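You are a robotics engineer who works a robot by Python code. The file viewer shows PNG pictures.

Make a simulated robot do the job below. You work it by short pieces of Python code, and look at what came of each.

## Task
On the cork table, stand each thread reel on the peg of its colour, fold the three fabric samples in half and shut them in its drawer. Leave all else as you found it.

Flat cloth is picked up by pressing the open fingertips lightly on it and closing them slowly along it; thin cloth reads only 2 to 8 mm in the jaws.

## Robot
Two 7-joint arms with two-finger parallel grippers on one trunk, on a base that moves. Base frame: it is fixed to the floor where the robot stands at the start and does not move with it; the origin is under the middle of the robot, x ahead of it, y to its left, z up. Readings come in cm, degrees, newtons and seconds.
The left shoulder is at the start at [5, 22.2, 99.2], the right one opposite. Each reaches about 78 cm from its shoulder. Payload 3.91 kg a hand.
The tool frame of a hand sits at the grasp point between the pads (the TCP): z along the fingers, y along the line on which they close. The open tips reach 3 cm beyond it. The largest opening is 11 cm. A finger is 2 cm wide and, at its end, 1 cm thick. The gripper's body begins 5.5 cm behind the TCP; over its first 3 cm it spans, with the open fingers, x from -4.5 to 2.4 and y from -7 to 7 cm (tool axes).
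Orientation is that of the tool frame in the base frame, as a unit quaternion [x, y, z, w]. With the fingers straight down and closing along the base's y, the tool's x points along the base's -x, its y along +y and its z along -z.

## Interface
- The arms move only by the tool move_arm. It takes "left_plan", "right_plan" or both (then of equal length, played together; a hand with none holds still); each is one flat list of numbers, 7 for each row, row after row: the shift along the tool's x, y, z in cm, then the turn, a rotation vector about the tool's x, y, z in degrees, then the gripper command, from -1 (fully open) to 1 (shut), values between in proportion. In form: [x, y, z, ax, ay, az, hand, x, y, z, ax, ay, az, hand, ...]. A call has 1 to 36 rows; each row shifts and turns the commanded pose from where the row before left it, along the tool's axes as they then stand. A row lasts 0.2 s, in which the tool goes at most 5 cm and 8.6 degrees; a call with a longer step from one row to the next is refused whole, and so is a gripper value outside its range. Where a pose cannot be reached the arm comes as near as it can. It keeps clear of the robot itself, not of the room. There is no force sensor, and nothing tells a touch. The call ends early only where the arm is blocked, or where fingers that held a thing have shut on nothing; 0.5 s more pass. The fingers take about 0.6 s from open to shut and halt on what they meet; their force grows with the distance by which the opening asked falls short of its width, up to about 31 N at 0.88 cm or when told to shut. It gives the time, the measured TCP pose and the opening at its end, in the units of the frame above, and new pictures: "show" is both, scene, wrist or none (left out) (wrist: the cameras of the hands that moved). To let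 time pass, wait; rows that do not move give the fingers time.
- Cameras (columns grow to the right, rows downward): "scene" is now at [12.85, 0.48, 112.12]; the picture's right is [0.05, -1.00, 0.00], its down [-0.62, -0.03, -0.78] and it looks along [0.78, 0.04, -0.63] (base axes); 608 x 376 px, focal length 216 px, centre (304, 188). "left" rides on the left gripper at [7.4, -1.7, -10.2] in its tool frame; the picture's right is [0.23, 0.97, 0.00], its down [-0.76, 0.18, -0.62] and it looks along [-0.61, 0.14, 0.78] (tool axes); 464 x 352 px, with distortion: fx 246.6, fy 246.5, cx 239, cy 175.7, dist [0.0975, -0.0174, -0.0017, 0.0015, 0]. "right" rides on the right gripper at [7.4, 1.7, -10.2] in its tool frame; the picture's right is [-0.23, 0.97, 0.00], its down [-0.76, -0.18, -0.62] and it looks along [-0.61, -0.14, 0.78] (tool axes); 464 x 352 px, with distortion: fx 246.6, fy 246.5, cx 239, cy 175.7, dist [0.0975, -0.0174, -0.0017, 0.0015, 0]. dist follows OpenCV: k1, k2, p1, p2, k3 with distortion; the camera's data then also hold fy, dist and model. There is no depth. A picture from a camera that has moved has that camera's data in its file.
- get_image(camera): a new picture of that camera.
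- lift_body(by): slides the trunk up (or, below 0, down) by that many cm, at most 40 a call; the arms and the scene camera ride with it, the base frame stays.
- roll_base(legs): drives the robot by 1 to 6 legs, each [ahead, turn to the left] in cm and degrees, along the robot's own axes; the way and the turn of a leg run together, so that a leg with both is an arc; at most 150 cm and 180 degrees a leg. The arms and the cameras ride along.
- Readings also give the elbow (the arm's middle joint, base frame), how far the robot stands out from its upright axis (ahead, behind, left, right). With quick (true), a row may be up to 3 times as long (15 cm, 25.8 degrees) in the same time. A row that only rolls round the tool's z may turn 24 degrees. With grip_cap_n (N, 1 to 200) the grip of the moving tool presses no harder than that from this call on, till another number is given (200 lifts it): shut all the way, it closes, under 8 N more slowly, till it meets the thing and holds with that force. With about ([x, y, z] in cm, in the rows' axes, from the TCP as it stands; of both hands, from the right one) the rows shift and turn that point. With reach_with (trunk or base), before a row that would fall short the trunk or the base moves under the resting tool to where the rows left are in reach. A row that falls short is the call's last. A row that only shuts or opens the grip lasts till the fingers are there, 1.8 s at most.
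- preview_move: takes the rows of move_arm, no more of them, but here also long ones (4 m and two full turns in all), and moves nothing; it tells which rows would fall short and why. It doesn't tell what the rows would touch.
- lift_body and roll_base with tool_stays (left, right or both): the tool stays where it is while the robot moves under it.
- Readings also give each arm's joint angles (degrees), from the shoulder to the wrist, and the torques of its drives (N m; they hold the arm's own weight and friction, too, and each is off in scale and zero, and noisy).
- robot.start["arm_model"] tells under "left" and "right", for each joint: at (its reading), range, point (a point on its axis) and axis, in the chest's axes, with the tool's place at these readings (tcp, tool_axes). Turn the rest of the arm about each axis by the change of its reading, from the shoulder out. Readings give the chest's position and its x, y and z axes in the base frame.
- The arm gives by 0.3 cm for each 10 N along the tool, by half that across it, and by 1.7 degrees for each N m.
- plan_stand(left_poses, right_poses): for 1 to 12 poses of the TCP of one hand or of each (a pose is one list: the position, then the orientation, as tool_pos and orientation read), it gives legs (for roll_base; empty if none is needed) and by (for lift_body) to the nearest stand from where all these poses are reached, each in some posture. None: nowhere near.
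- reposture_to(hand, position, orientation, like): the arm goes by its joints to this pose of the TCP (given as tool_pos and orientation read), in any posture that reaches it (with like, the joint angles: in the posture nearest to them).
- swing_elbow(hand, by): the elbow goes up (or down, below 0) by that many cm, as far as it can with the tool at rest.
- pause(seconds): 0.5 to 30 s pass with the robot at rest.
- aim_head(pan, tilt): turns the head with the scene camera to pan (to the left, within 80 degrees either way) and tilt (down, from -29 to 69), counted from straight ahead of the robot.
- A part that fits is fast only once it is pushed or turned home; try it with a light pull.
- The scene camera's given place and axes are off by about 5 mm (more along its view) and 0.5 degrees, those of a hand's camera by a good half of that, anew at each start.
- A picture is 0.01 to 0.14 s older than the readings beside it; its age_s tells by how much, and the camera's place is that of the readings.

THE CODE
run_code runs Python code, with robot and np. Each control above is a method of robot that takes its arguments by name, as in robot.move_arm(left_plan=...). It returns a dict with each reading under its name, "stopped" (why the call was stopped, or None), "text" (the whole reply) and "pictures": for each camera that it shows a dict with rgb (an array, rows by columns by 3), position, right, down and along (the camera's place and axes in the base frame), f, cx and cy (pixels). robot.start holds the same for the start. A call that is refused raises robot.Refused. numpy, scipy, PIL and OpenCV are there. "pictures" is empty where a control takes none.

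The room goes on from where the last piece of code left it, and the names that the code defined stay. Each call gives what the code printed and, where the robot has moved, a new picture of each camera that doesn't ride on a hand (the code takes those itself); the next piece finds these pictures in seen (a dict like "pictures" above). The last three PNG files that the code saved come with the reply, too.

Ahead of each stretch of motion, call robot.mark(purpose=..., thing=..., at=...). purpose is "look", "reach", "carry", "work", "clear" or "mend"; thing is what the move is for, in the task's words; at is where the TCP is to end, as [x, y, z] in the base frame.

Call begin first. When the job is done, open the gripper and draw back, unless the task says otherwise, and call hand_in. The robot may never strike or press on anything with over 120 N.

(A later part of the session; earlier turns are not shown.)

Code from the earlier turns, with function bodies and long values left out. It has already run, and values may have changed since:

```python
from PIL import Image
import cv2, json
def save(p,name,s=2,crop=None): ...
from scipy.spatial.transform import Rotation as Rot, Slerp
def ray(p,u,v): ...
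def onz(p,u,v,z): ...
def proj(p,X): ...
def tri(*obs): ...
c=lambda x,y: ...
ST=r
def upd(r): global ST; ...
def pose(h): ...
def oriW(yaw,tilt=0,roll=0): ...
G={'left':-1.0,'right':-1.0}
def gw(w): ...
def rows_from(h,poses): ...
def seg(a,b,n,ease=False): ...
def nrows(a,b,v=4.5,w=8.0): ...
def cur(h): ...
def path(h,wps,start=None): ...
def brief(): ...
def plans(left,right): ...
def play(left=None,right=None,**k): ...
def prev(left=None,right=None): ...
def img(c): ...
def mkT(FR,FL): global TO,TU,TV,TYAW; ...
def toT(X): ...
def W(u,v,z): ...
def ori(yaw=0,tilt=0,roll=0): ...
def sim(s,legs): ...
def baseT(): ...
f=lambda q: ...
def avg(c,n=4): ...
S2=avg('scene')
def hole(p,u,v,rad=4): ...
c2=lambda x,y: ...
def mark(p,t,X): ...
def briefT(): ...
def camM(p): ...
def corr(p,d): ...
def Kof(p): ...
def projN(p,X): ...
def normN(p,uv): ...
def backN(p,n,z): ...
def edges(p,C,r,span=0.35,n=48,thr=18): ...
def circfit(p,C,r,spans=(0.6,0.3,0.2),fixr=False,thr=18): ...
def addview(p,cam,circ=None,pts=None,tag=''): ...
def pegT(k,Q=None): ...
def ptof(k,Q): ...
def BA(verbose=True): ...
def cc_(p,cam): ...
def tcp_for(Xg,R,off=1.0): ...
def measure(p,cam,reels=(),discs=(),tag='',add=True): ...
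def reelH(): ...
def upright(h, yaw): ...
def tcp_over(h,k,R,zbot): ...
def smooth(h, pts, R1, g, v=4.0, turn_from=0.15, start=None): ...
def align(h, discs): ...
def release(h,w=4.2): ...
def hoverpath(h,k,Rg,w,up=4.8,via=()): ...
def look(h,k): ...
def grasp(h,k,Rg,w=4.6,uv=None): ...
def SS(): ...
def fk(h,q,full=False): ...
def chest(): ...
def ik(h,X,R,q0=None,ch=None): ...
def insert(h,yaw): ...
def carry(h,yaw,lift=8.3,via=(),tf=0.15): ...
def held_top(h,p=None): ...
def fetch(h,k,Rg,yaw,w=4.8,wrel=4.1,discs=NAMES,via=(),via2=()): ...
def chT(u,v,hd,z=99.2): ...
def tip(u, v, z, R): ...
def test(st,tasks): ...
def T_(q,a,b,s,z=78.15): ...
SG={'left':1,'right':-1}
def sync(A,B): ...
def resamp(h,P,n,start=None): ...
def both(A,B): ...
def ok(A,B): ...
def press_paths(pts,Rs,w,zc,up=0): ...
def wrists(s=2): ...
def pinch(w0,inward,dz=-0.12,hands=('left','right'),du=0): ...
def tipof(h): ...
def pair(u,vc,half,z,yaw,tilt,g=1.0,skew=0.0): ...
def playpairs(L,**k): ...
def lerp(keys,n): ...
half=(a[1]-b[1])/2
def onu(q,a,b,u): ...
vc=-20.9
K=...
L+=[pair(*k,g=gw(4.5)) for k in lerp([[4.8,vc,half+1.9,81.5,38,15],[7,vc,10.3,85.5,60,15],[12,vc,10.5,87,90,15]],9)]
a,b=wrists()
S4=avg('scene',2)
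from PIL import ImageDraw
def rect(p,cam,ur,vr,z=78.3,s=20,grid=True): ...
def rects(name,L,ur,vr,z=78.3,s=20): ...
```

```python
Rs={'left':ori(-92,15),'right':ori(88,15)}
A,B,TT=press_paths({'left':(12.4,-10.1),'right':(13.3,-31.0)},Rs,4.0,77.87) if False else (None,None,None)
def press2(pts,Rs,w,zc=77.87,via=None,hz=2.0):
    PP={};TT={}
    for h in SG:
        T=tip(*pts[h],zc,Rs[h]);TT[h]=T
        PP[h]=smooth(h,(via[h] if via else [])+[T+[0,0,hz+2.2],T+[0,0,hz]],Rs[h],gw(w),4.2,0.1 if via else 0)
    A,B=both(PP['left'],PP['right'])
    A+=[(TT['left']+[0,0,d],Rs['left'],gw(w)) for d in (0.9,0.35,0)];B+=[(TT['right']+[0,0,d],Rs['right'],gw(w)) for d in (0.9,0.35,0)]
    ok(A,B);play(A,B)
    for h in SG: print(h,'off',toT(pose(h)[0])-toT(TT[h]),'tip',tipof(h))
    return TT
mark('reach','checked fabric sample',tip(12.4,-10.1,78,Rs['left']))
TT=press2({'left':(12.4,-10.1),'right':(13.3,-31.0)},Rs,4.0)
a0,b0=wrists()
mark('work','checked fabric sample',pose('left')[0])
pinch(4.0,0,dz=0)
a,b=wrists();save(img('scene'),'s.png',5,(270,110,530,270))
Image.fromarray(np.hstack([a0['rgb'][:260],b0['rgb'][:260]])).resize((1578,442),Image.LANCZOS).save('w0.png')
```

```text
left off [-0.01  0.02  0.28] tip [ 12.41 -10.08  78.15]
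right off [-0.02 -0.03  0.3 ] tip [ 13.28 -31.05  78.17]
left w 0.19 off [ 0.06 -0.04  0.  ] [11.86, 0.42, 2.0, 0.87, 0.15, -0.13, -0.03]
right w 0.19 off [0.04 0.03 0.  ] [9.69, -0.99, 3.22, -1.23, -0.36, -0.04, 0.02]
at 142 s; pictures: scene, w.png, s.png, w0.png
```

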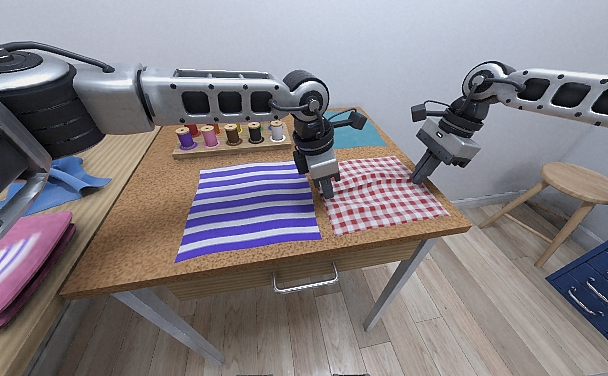

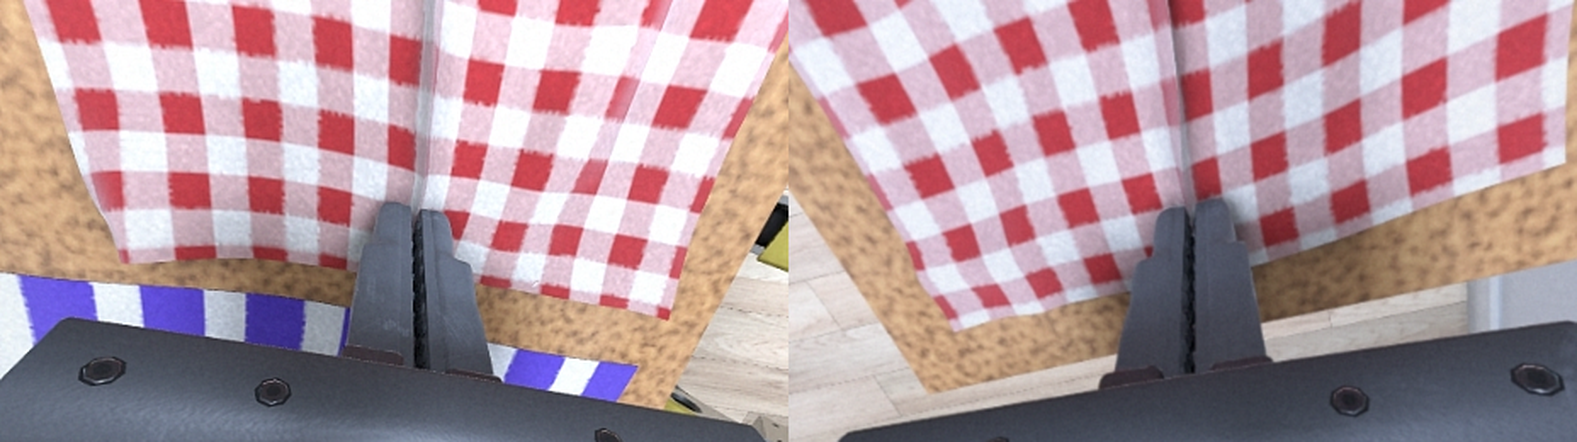

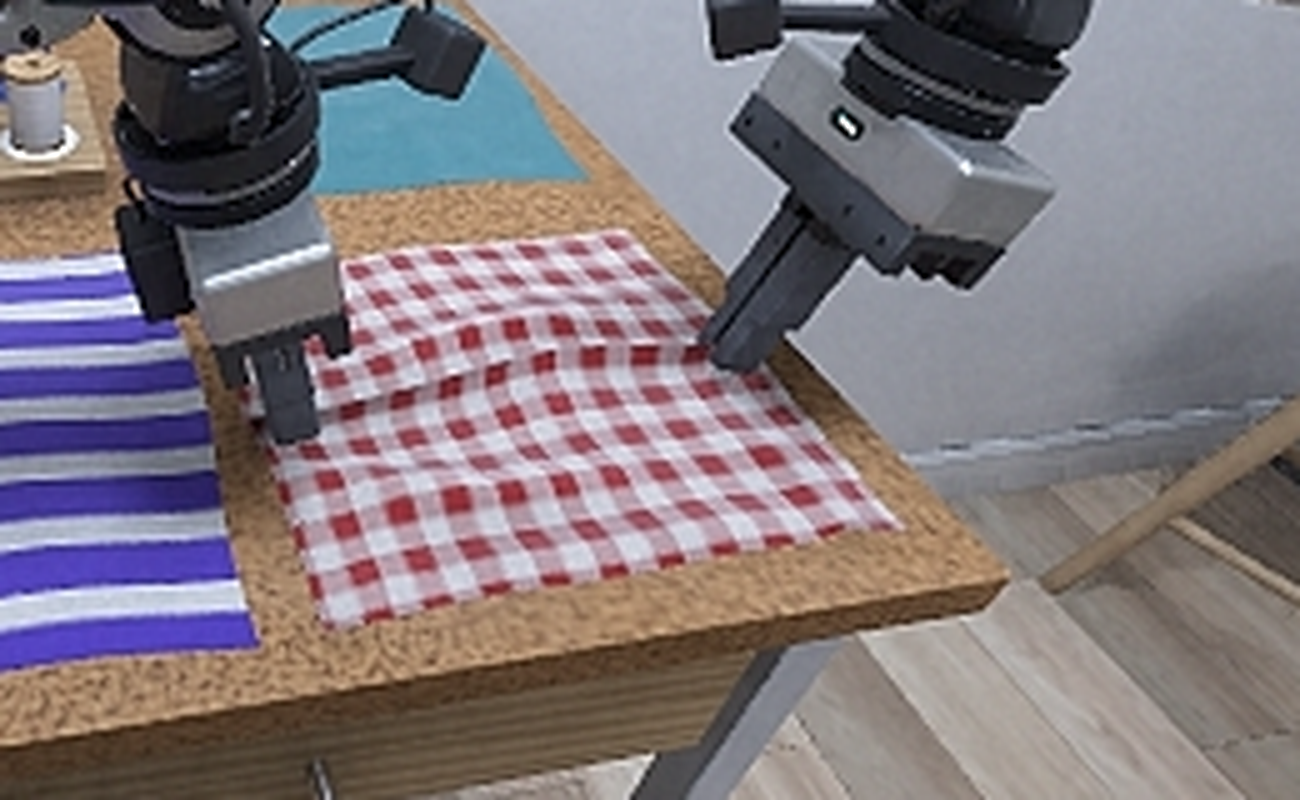

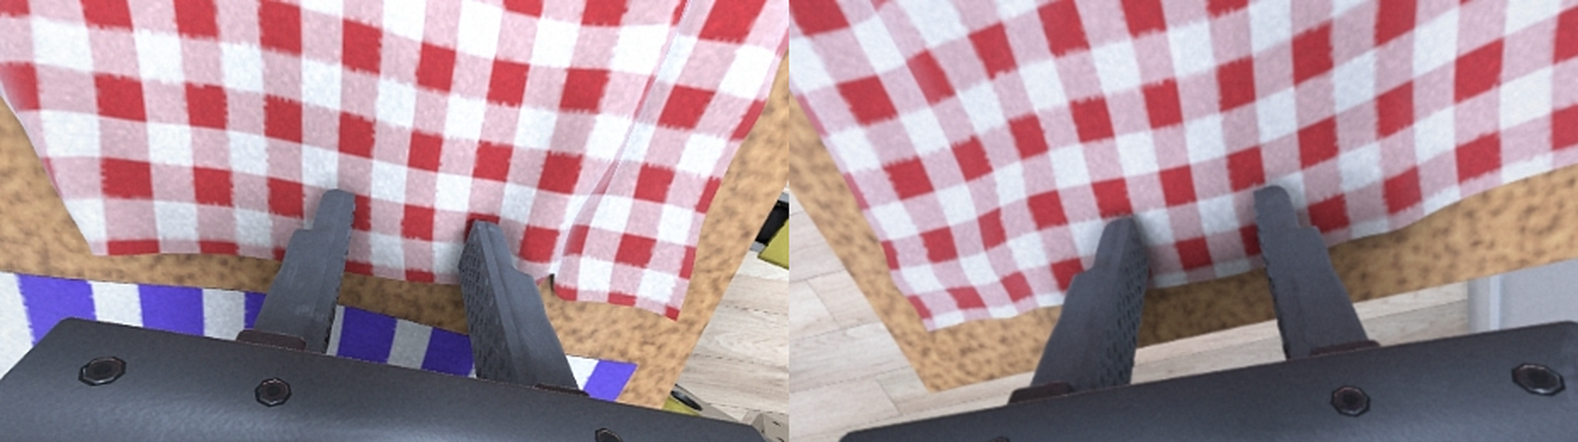

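```python
def pairY(u,vc,half,z,yaw=90,tilt=15,rot=0,g=1.0,lean=0):
    # both hands on a line turned by rot about the vertical; lean turns the fingers toward +u
    o={}
    for h in SG:
        R=Rot.from_rotvec(-np.radians(lean)*np.r_[TV,0])*ori(-SG[h]*yaw+rot,tilt);r=np.radians(rot)
        o[h]=(tip(u-SG[h]*half*np.sin(r),vc+SG[h]*half*np.cos(r),z,R),R,g)
    return o
def linenow():
    a,b=tipof('left'),tipof('right');d=a[:2]-b[:2];return (a[0]+b[0])/2,(a[1]+b[1])/2,np.linalg.norm(d)/2,np.degrees(np.arctan2(-d[0],d[1]))
u0,vc,half,rot=linenow();print(u0,vc,half,rot)
K=lerp([[u0,vc,half,78.2,90,15,-2],[u0+0.3,vc,half+0.1,84,90,15,0],[16.5,vc,half+0.2,92.0,90,15,0]],8)
L=[pairY(*k) for k in K]
for i,x in enumerate(L):   # keep the hands' own line at the start
    f=max(0,1-(i+1)/4)
    for h in SG: x[h]=(x[h][0]+np.r_[-SG[h]*half*np.sin(np.radians(rot+2))*f*TU,0],x[h][1],1.0)
playpairs(L);print(tipof('left'),tipof('right'),ST['left_grip_width'],ST['right_grip_width'])
a,b=wrists();S4=img('scene');save(S4,'s.png',6,(280,90,490,250))
```

```text
12.898838201730024 -20.57140144649545 10.451649136552682 2.3509232706450782
[16.53 -9.97 91.73] [ 16.41 -31.21  91.77] 0.18 0.19
at 145 s; pictures: scene, w.png, s.png
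```

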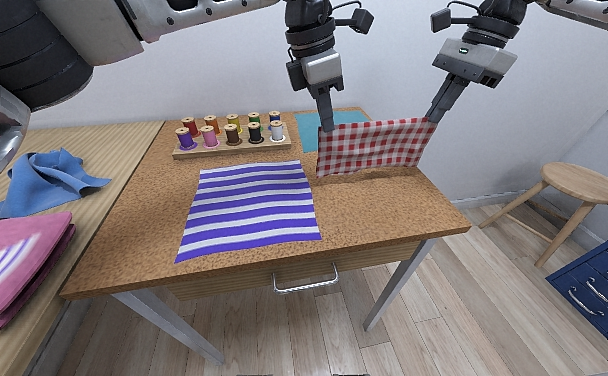

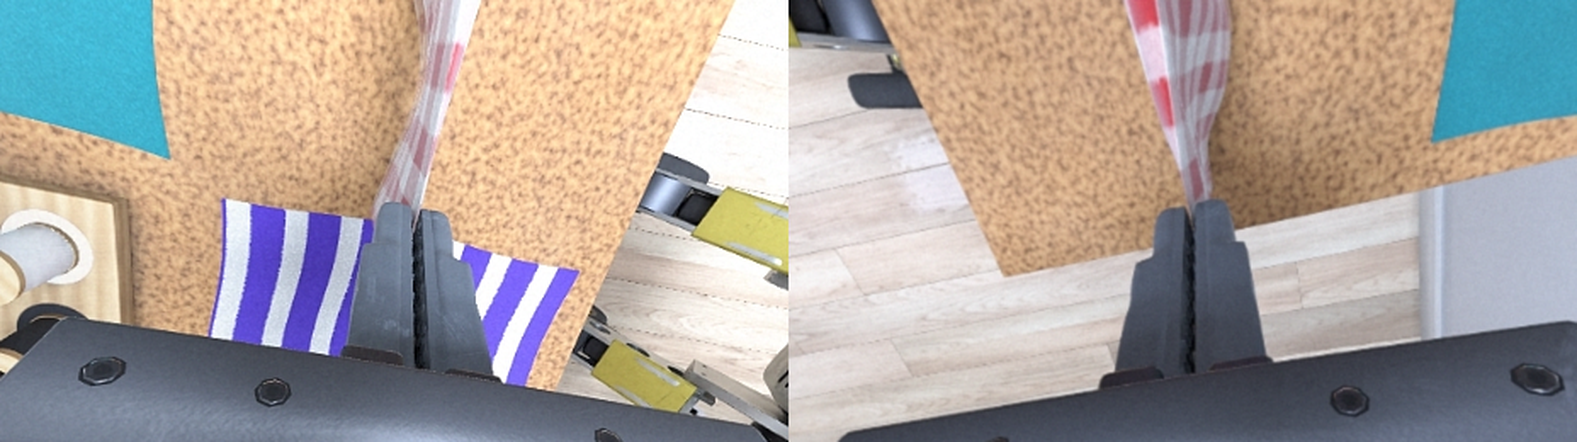

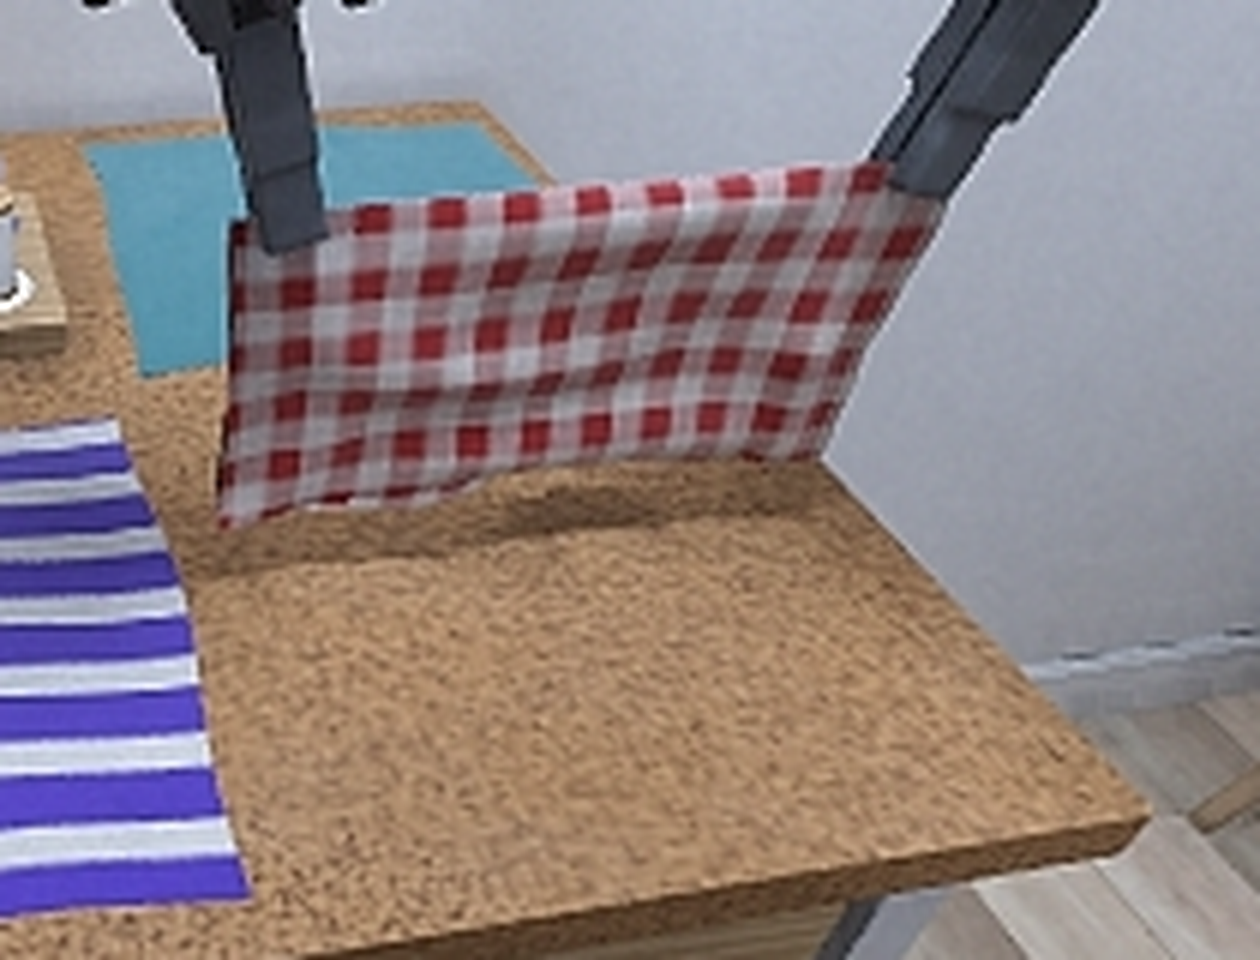

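```python
def laydown(u0,z0,vc,half,uend,zs,lean=20,tilt=15,yaw=90,n=10):
    d=u0-uend
    K=lerp([[u0,vc,half,z0,yaw,tilt,0,1,0],[uend+d*0.9,vc,half,zs+11.5,yaw,tilt,0,1,0.1*lean],[uend+d*0.6,vc,half,zs+8.4,yaw,tilt,0,1,0.4*lean],[uend+d*0.27,vc,half,zs+4.4,yaw,tilt,0,1,0.75*lean],[uend+0.4,vc,half,zs+1.3,yaw,tilt,0,1,lean],[uend,vc,half,zs+0.9,yaw,tilt,0,1,lean]],n)
    return [pairY(*k) for k in K]
half=10.62
L=laydown(16.5,91.75,vc,half,3.9,78.05)
mark('work','checked fabric sample',L[-1]['left'][0])
playpairs(L);print(tipof('left'),tipof('right'))
a,b=wrists();save(img('scene'),'s0.png',6,(280,120,490,260))
def letgo(w=2.2):
    A=[(*pose('left'),gw(w))];B=[(*pose('right'),gw(w))];play(A,B)
mark('clear','checked fabric sample',pose('left')[0]+[0,0,5])
letgo()
Rs={'left':ori(-90,15),'right':ori(90,15)}
PP={}
for h,v in (('left',17.3),('right',-4.4)):
    p=pose(h)[0];PP[h]=smooth(h,[p+[0,0,5]-np.r_[1.2*TU,0],tip(14.5,v,86,Rs[h])],Rs[h],gw(4.0),4.2,0.15)
A,B=both(PP['left'],PP['right']);ok(A,B)
mark('reach','striped fabric sample',tip(14.5,17.3,78,Rs['left']))
play(A,B);briefT()
a,b=wrists();S5=avg('scene',3);save(S5,'s.png',4,(160,90,490,280))
```

```text
[  3.89 -10.01  78.89] [  3.95 -31.25  78.81]
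left [14.39 18.06 89.25] tilt 14.9 yaw -89.7 yz -0.3 w 3.98 q [110.0, 59.0, -99.0, 105.6, -69.9, 82.6, -33.6] el [ -3.2   45.72 104.6 ]
right [14.44 -5.19 89.07] tilt 15.0 yaw 90.4 yz -0.2 w 3.98 q [106.9, 17.9, -98.8, 80.5, -63.9, 77.8, -40.3] el [ -5.  -31.4 107.2]
base [-32.37   3.56 -10.2 ] chest z 99.07 t 151.0
at 151 s; pictures: scene, s0.png, w.png, s.png
```

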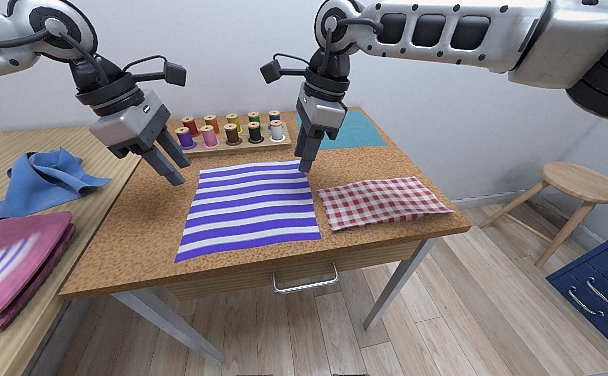

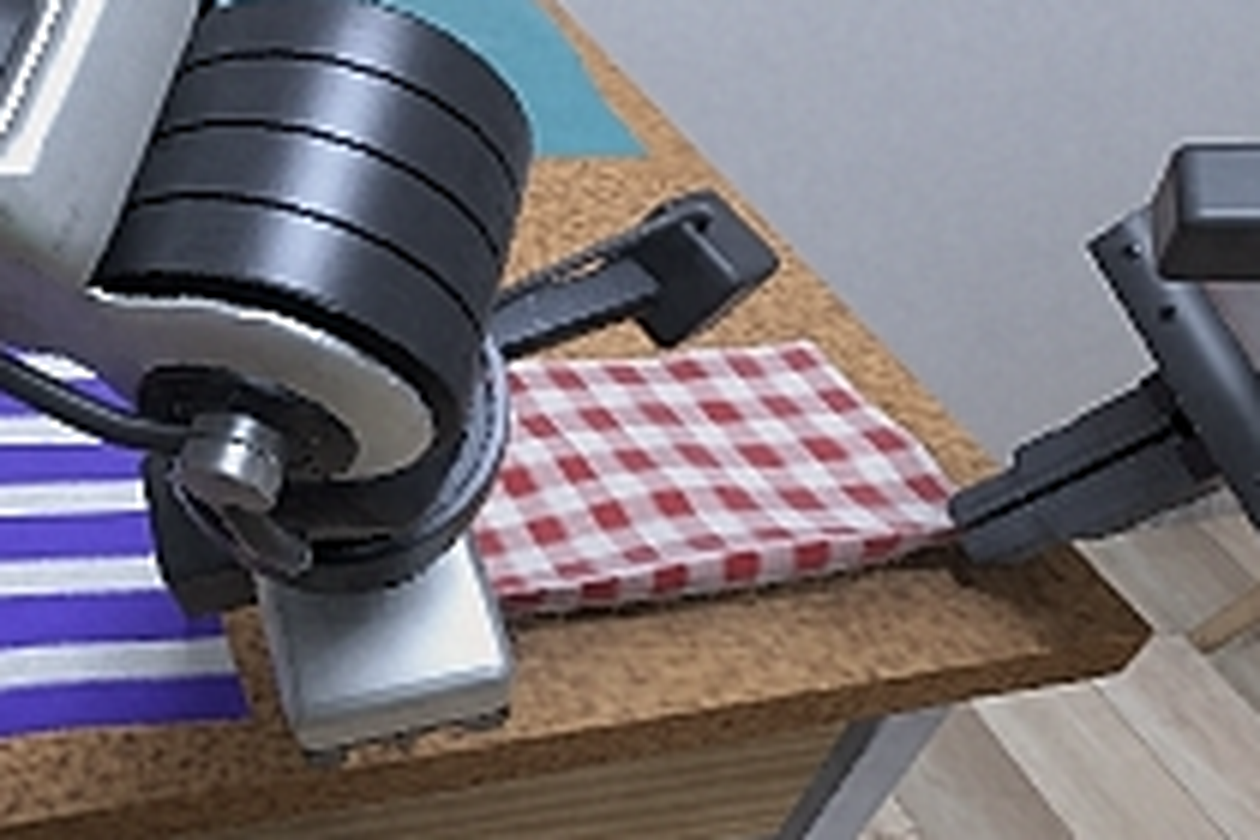

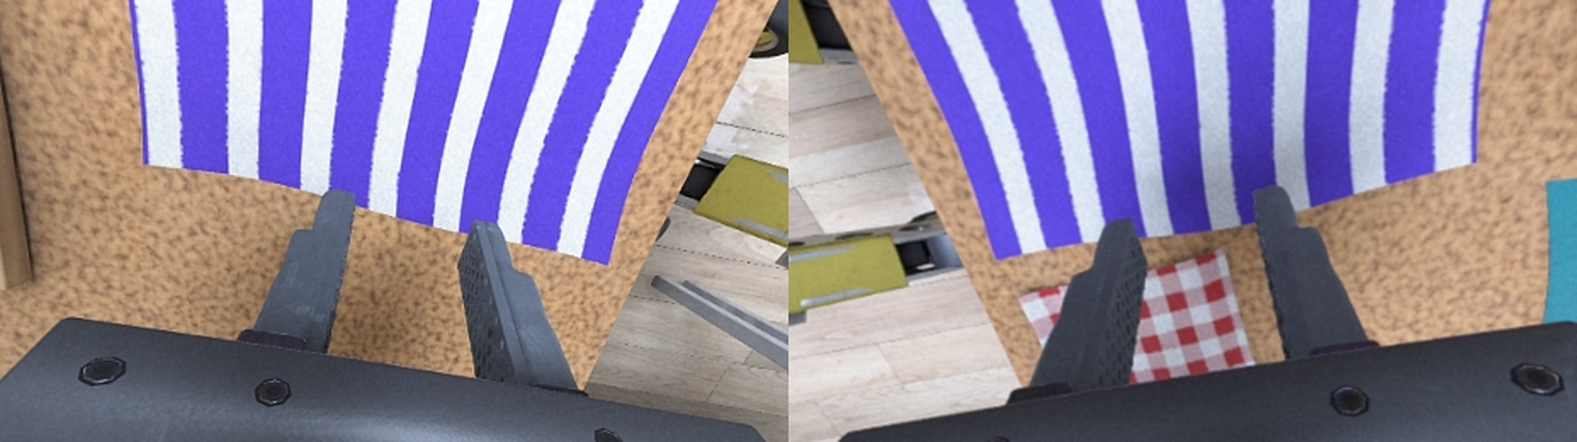

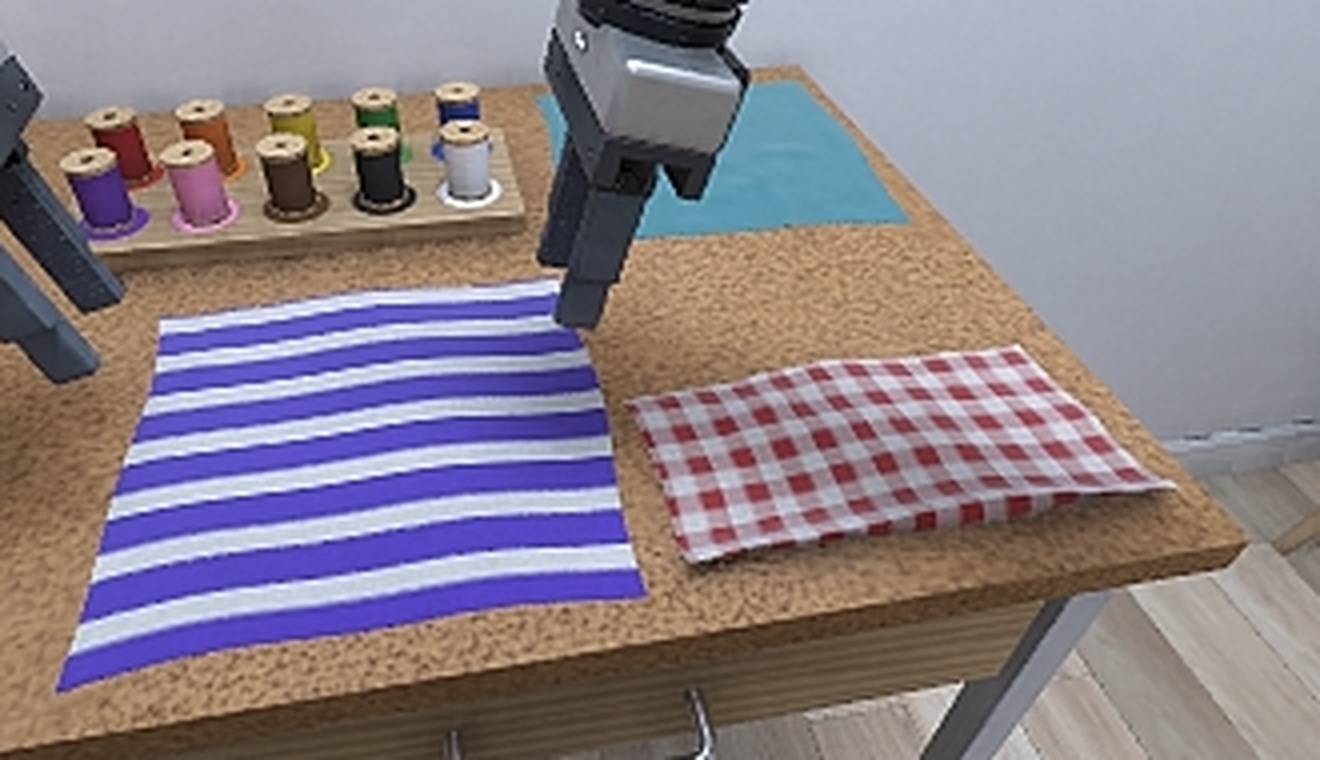

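```python
qa,qb=cc_(a,'left'),cc_(b,'right')
fl,nl=T_(qa,143,164,1.7),T_(qa,608,266,1.7);nr,fr=T_(qb,996-788.8,260,1.7),T_(qb,1476-788.8,161,1.7)
print(fl,nl,fr,nr,T_(qa,385,214,1.7),T_(qb,1220-788.8,229,1.7))
rects('a.png',[(a,'left'),(b,'right')],(-1,30),(-12,22),s=20)
ml,mr=(fl+nl)/2,(fr+nr)/2;print(ml,mr)
```

```text
[26.77 18.91] [ 1.36 18.95] [27.15 -6.01] [ 1.88 -5.99] [14.71 18.64] [14.75 -6.68]
[14.07 18.93] [14.51 -6.  ]
at 151 s; pictures: a.png
```

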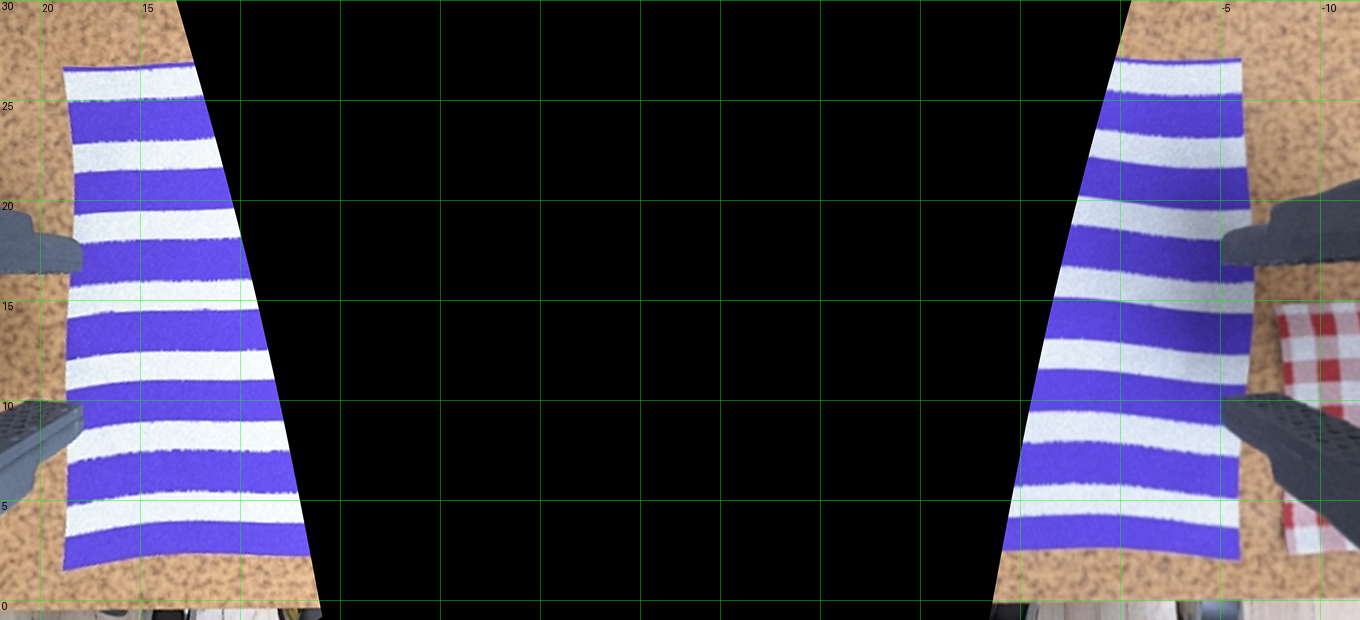

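```python
def liftpair(u1,vc1,z1,dhalf=0.18,tilt=15,n=8,du0=0.3,zmid=None):
    st={h:cur(h) for h in SG};u0,v0,half,rot=linenow();z0=tipof('left')[2];PP={}
    for h in SG:
        R=ori(-SG[h]*90,tilt);T=tip(u1,vc1+SG[h]*(half+dhalf),z1,R);p=st[h][0]
        m=p+np.r_[du0*TU+SG[h]*dhalf*0.5*TV,(zmid or 6)]
        PP[h]=[(x,y,1.0) for x,y,_ in smooth(h,[m,T],R,1.0,2.6,0.1)]
    A,B=both(PP['left'],PP['right']);ok(A,B);play(A,B);print(tipof('left'),tipof('right'),ST['left_grip_width'],ST['right_grip_width']);return half+dhalf
Rs={'left':ori(-90,15),'right':ori(90,15)}
TT=press2({'left':(14.3,16.8),'right':(14.6,-4.4)},Rs,4.0)
mark('work','striped fabric sample',pose('left')[0])
pinch(4.0,0,dz=0)
a,b=wrists();Image.open('w.png').save('w0.png')
assert min(ST['left_grip_width'],ST['right_grip_width'])>0.1
half=liftpair(16.3,6.2,92.0)
a,b=wrists();save(img('scene'),'s.png',6,(140,90,350,250))
```

```text
left off [-0.01  0.01  0.27] tip [14.28 16.82 78.14]
right off [0.01 0.02 0.3 ] tip [14.62 -4.37 78.17]
left w 0.19 off [-0.   -0.04  0.01] [9.53, -0.94, 2.71, 0.9, 0.14, -0.26, -0.04]
right w 0.2 off [-0.02  0.07 -0.01] [11.11, -0.01, 3.48, -1.34, -0.04, -0.25, 0.04]
[16.37 16.87 91.82] [16.35 -4.43 91.79] 0.18 0.2
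at 158 s; pictures: scene, w0.png, w.png, s.png
```

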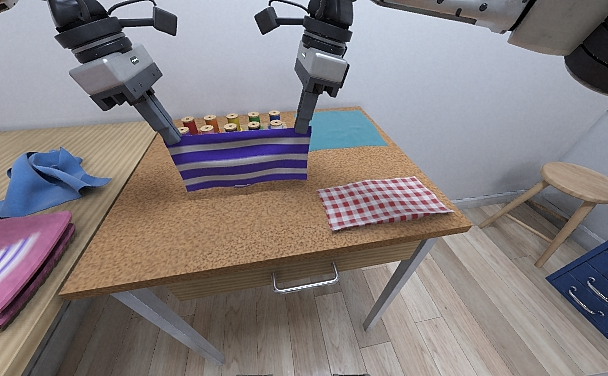

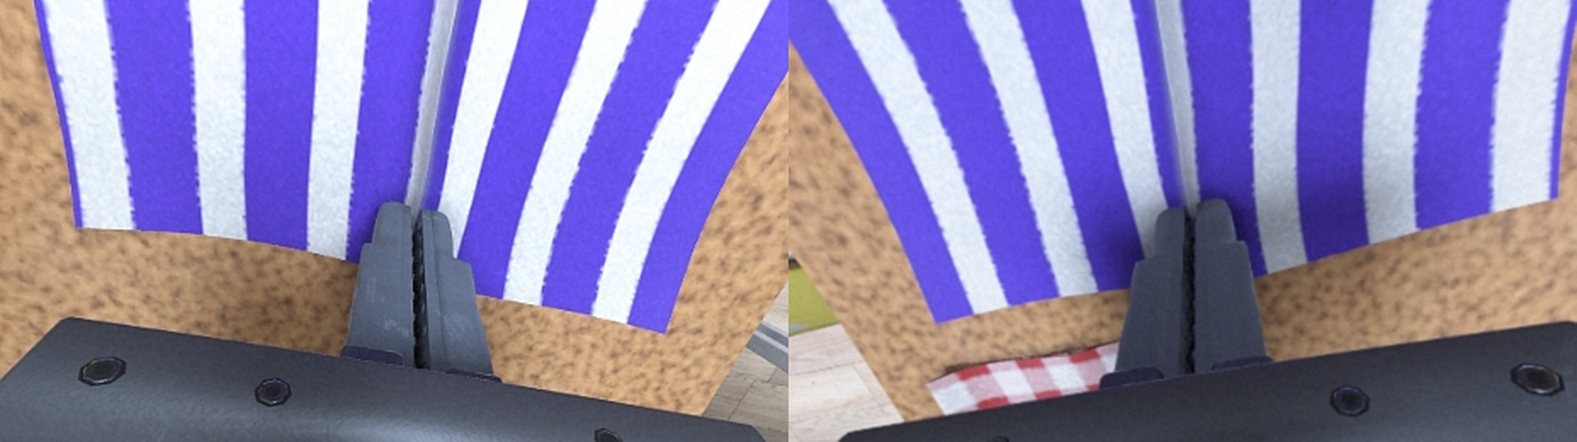

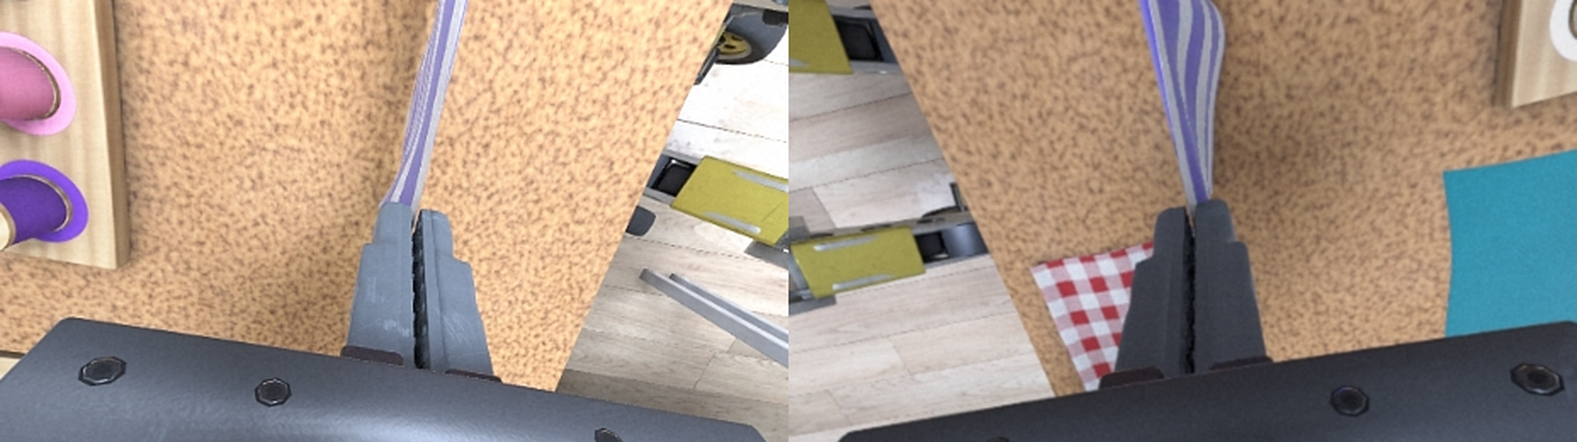

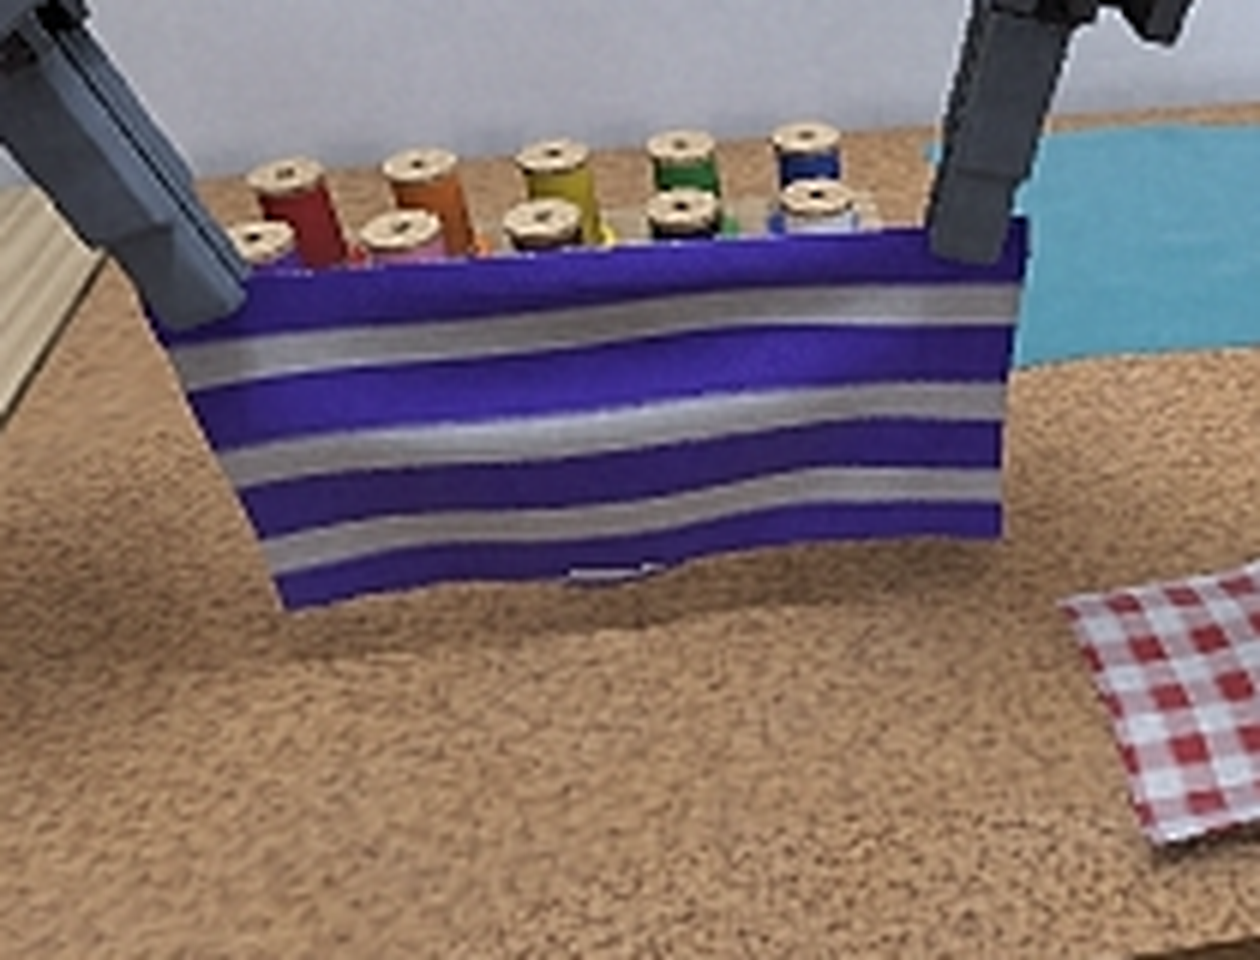

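```python
L=laydown(16.3,91.8,6.2,half-0.03,3.8,78.05,lean=15)
mark('work','striped fabric sample',L[-1]['left'][0])
playpairs(L);print(tipof('left'),tipof('right'))
mark('clear','striped fabric sample',pose('left')[0]+[0,0,5])
letgo()
PP={}
for h,v in (('left',-11.5),('right',-27.6)):
    p=pose(h)[0];PP[h]=smooth(h,[p+[0,0,5]-np.r_[0.8*TU,0],tip(23.5,v,86,Rs[h])],Rs[h],gw(1.5),4.2,0.15)
A,B=both(PP['left'],PP['right']);ok(A,B)
mark('reach','teal fabric sample',tip(31.8,-13,78,Rs['left']))
play(A,B)
r=upd(robot.roll_base(legs=[[8,0]]));briefT()
a,b=wrists();S5=avg('scene',3);save(S5,'s.png',4,(160,90,520,330))
rects('a.png',[(a,'left'),(b,'right')],(10,58),(-38,-3),s=15)
```

```text
[ 4.11 16.95 78.96] [ 3.77 -4.46 79.  ]
Traceback (most recent call last):
  File "code54", line 10, in <module>
    A,B=both(PP['left'],PP['right']);ok(A,B)
                                     ~~^^^^^
  File "code39", line 14, in ok
    r=robot.preview_move(**plans(A,B));assert 'every row' in r['text'],r['text']
                                              ^^^^^^^^^^^^^^^^^^^^^^^^
AssertionError: left hand would fall short: row 1 (row 1: joint 4 at its end (1 is at the shoulder); short by 2.7 cm and 0.0 degrees; another posture of the arm reaches the last pose; with reach_with the robot looks for a place from which the rows are in reach)
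at 161 s; pictures: scene
```

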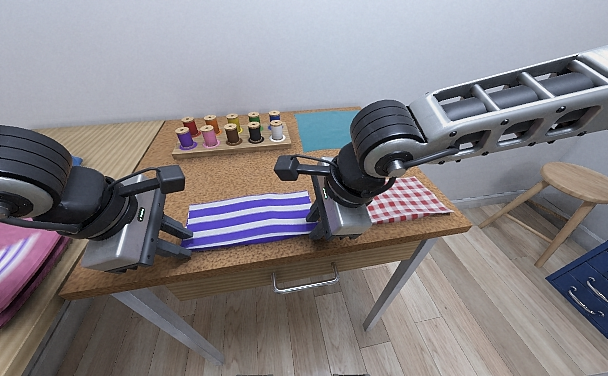

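```python
briefT()
PP={}
for h,v0,v in (('left',16.9,-11.5),('right',-4.45,-27.6)):
    P=[(pairY(4.0,6.2,10.7,z,lean=l)[h][0],pairY(4.0,6.2,10.7,z,lean=l)[h][1],gw(2.2)) for z,l in ((80.8,9),(83.3,2))]
    P+=smooth(h,[tip(6,v0-1.5,85.5,Rs[h]),tip(23.5,v,86,Rs[h])],Rs[h],gw(1.5),4.2,0,start=P[-1]);PP[h]=P
A,B=sync(PP['left'],PP['right']);ok(A,B)
mark('reach','teal fabric sample',tip(31.8,-13,78,Rs['left']))
play(A,B)
r=upd(robot.roll_base(legs=[[8,0]]));briefT()
a,b=wrists();S5=avg('scene',3);save(S5,'s.png',4,(160,90,520,330))
rects('a.png',[(a,'left'),(b,'right')],(10,58),(-38,-3),s=15)
```

```text
left [ 3.33 17.78 81.96] tilt 21.1 yaw -90.1 yz -15.0 w 2.18 q [106.7, 74.6, -106.1, 143.8, -99.2, 69.0, -10.9] el [ -9.03  50.48 101.4 ]
right [ 2.98 -5.35 82.11] tilt 21.1 yaw 90.1 yz 15.0 w 2.18 q [109.8, 30.9, -108.6, 124.7, -94.1, 57.0, -6.6] el [ -8.72 -37.16 107.5 ]
base [-32.37   3.56 -10.2 ] chest z 99.08 t 161.0
left [ 31.2  -12.21  89.1 ] tilt 15.0 yaw -90.3 yz -0.3 w 1.58 q [101.5, -2.0, -95.6, 42.4, -69.2, 82.1, -36.2] el [ 12.82  14.88 104.8 ]
right [ 31.51 -29.88  88.99] tilt 15.0 yaw 90.0 yz -0.4 w 1.58 q [101.1, 21.0, -99.6, 34.6, -64.5, 94.8, -85.4] el [  2.95 -34.4  104.3 ]
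base [-24.02   2.07 -10.1 ] chest z 99.1 t 165.0
at 165 s; pictures: scene, w.png, s.png, a.png
```

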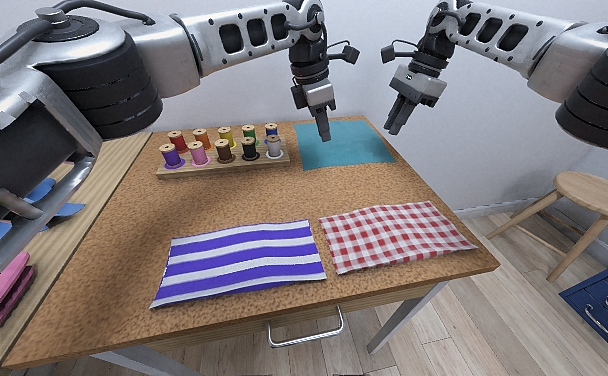

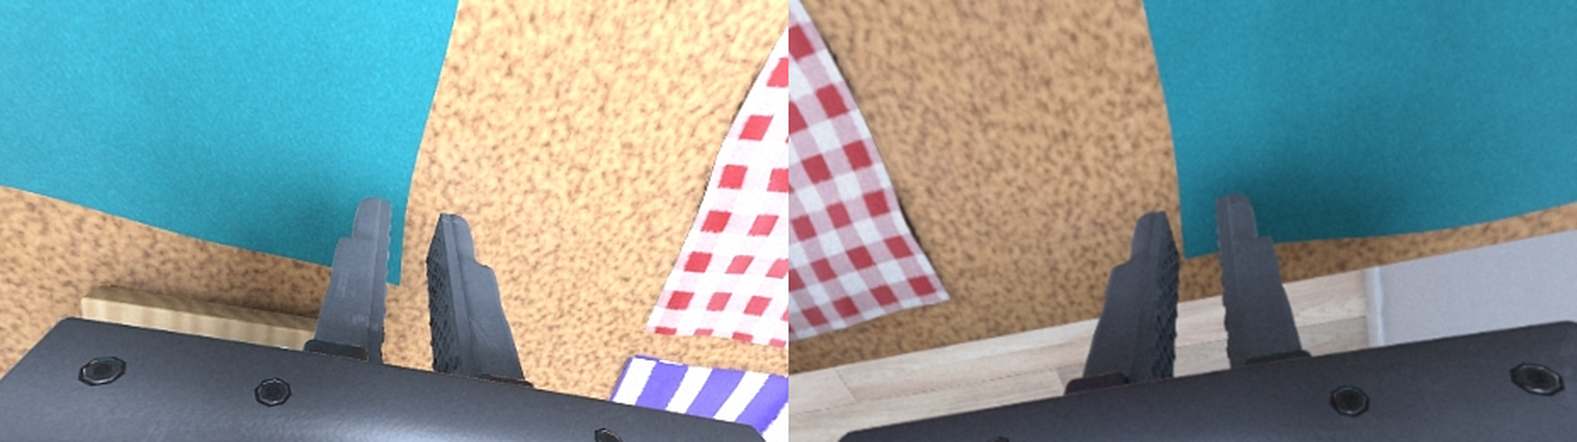

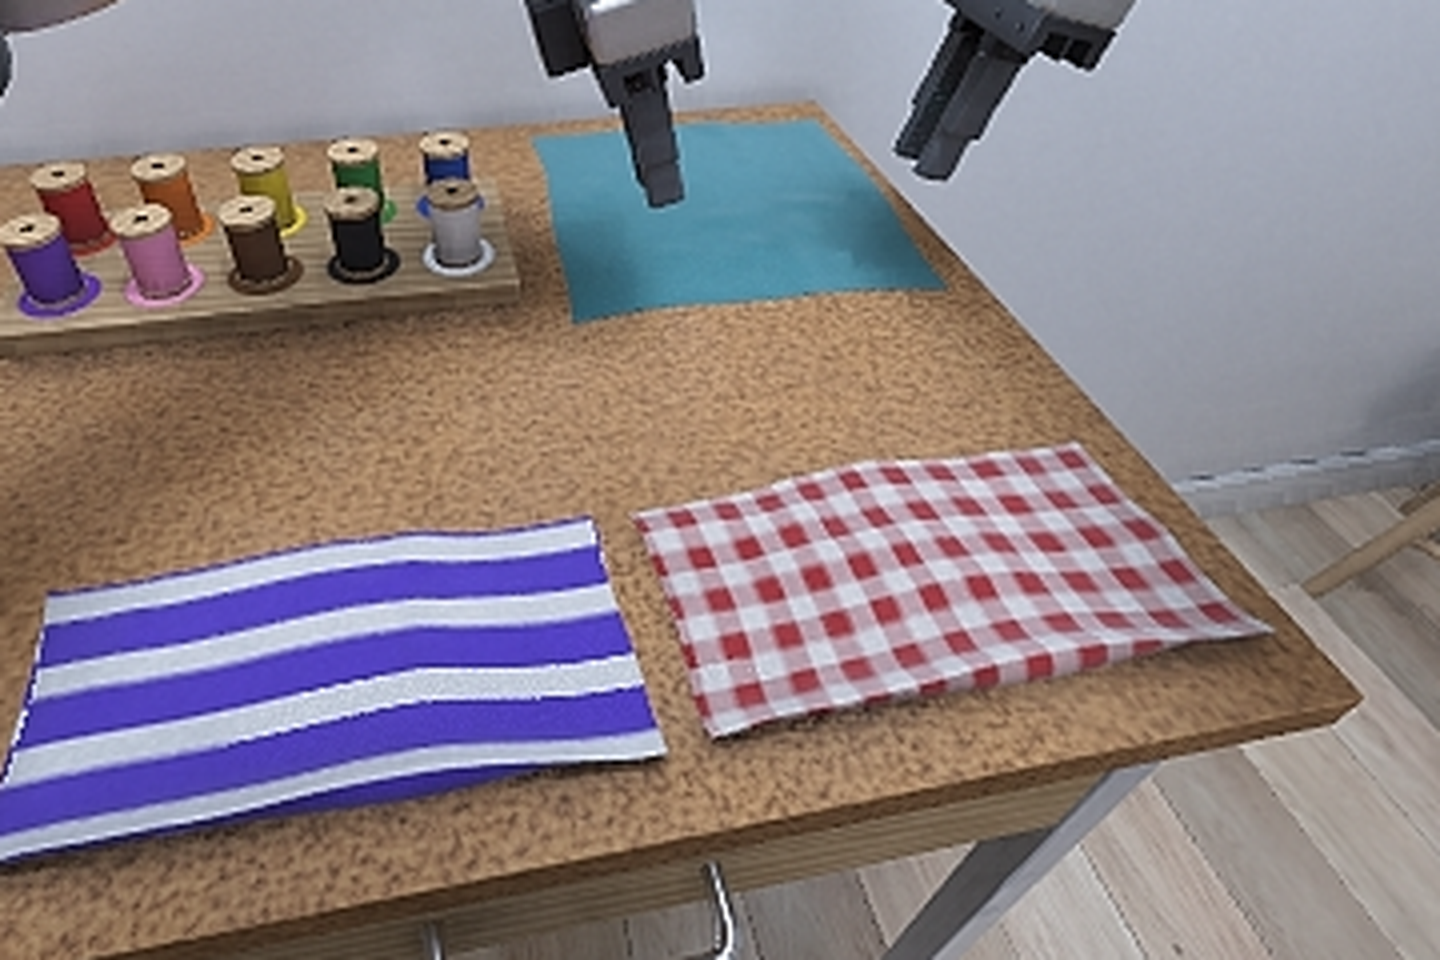

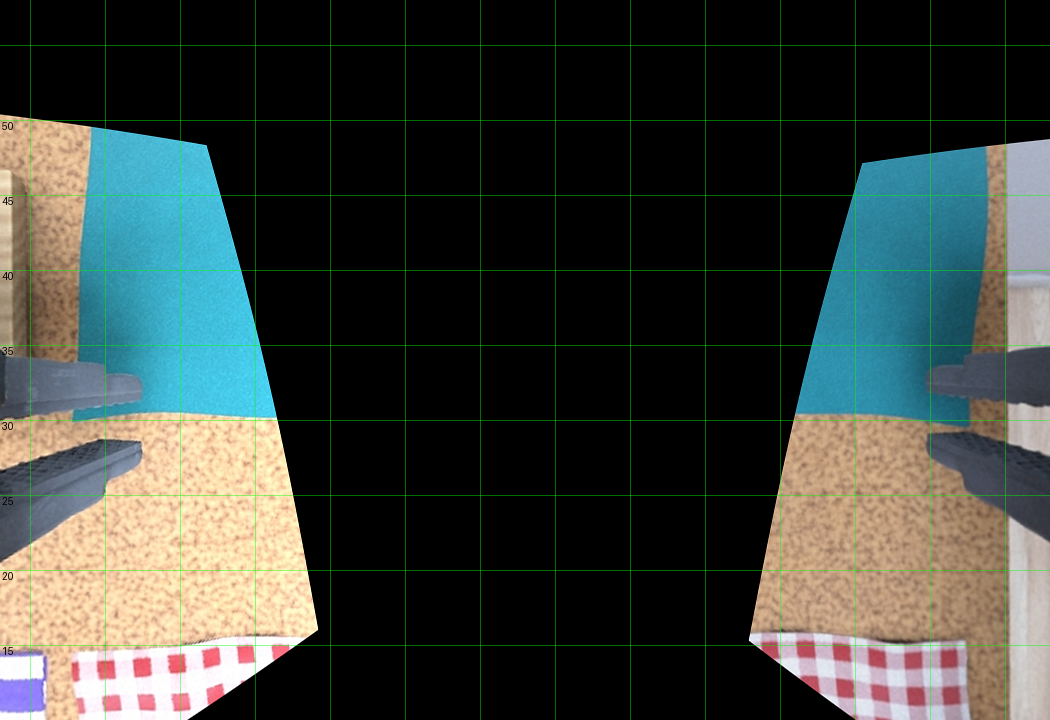

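```python
g=gw(1.55);vc=-20.6;hf=7.8
L=[pairY(32.3,vc,hf,z,g=g) for z in (83.5,81,79.3,78.5,77.96)]
mark('reach','teal fabric sample',L[-1]['left'][0])
n0=len(L)
L+=[pairY(32.3-13.2*(0.6*t+0.4*(3*t*t-2*t**3)),vc+0.3*t,hf,77.96,g=g) for t in np.arange(1,9)/8]
ok([x['left'] for x in L],[x['right'] for x in L])
playpairs(L[:n0]);print(tipof('left'),tipof('right'))
# the aim stays pressed in; go on from it
def play_from(last,Ls):
    kw={}
    for h in SG:
        p,R=last[h][0],last[h][1];out=[]
        for x in Ls:
            q,Q,gg=x[h];out+=[float(v) for v in (*R.inv().apply(q-p),*(R.inv()*Q).as_rotvec(degrees=True),gg)];p,R=q,Q
        kw[h+'_plan']=out;G[h]=Ls[-1][h][2]
    return upd(robot.move_arm(**kw))
mark('work','teal fabric sample',L[-1]['left'][0])
L2_=L[n0:]+[pairY(19.1,vc+0.3,hf,79.2,g=g),pairY(19.8,vc+0.3,hf+0.4,81.8,g=gw(2)),pairY(22.5,vc+0.2,hf+1.3,84.3,g=gw(3)),pairY(26,vc,hf+2.2,85.5,g=gw(4)),pairY(28.5,vc,hf+2.6,85.5,g=gw(4))]
play_from(L[n0-1],L2_);briefT()
a,b=wrists();S6=avg('scene',3);save(S6,'s.png',4,(160,90,520,330))
rects('a.png',[(a,'left'),(b,'right')],(10,48),(-38,-3),s=20)
```

```text
[ 32.32 -12.81  78.14] [ 32.31 -28.4   78.17]
left [28.38 -9.39 88.66] tilt 15.1 yaw -90.1 yz -0.2 w 4.01 q [102.0, 8.9, -94.9, 62.7, -71.4, 79.2, -26.9] el [ 13.82  20.48 105.2 ]
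right [ 28.41 -31.8   88.71] tilt 14.9 yaw 90.0 yz -0.1 w 3.98 q [101.7, 32.1, -97.7, 51.5, -66.6, 92.6, -79.9] el [ -0.26 -39.23 104.2 ]
base [-23.97   2.07 -10.1 ] chest z 99.17 t 170.7
at 171 s; pictures: scene, w.png, s.png, a.png
```

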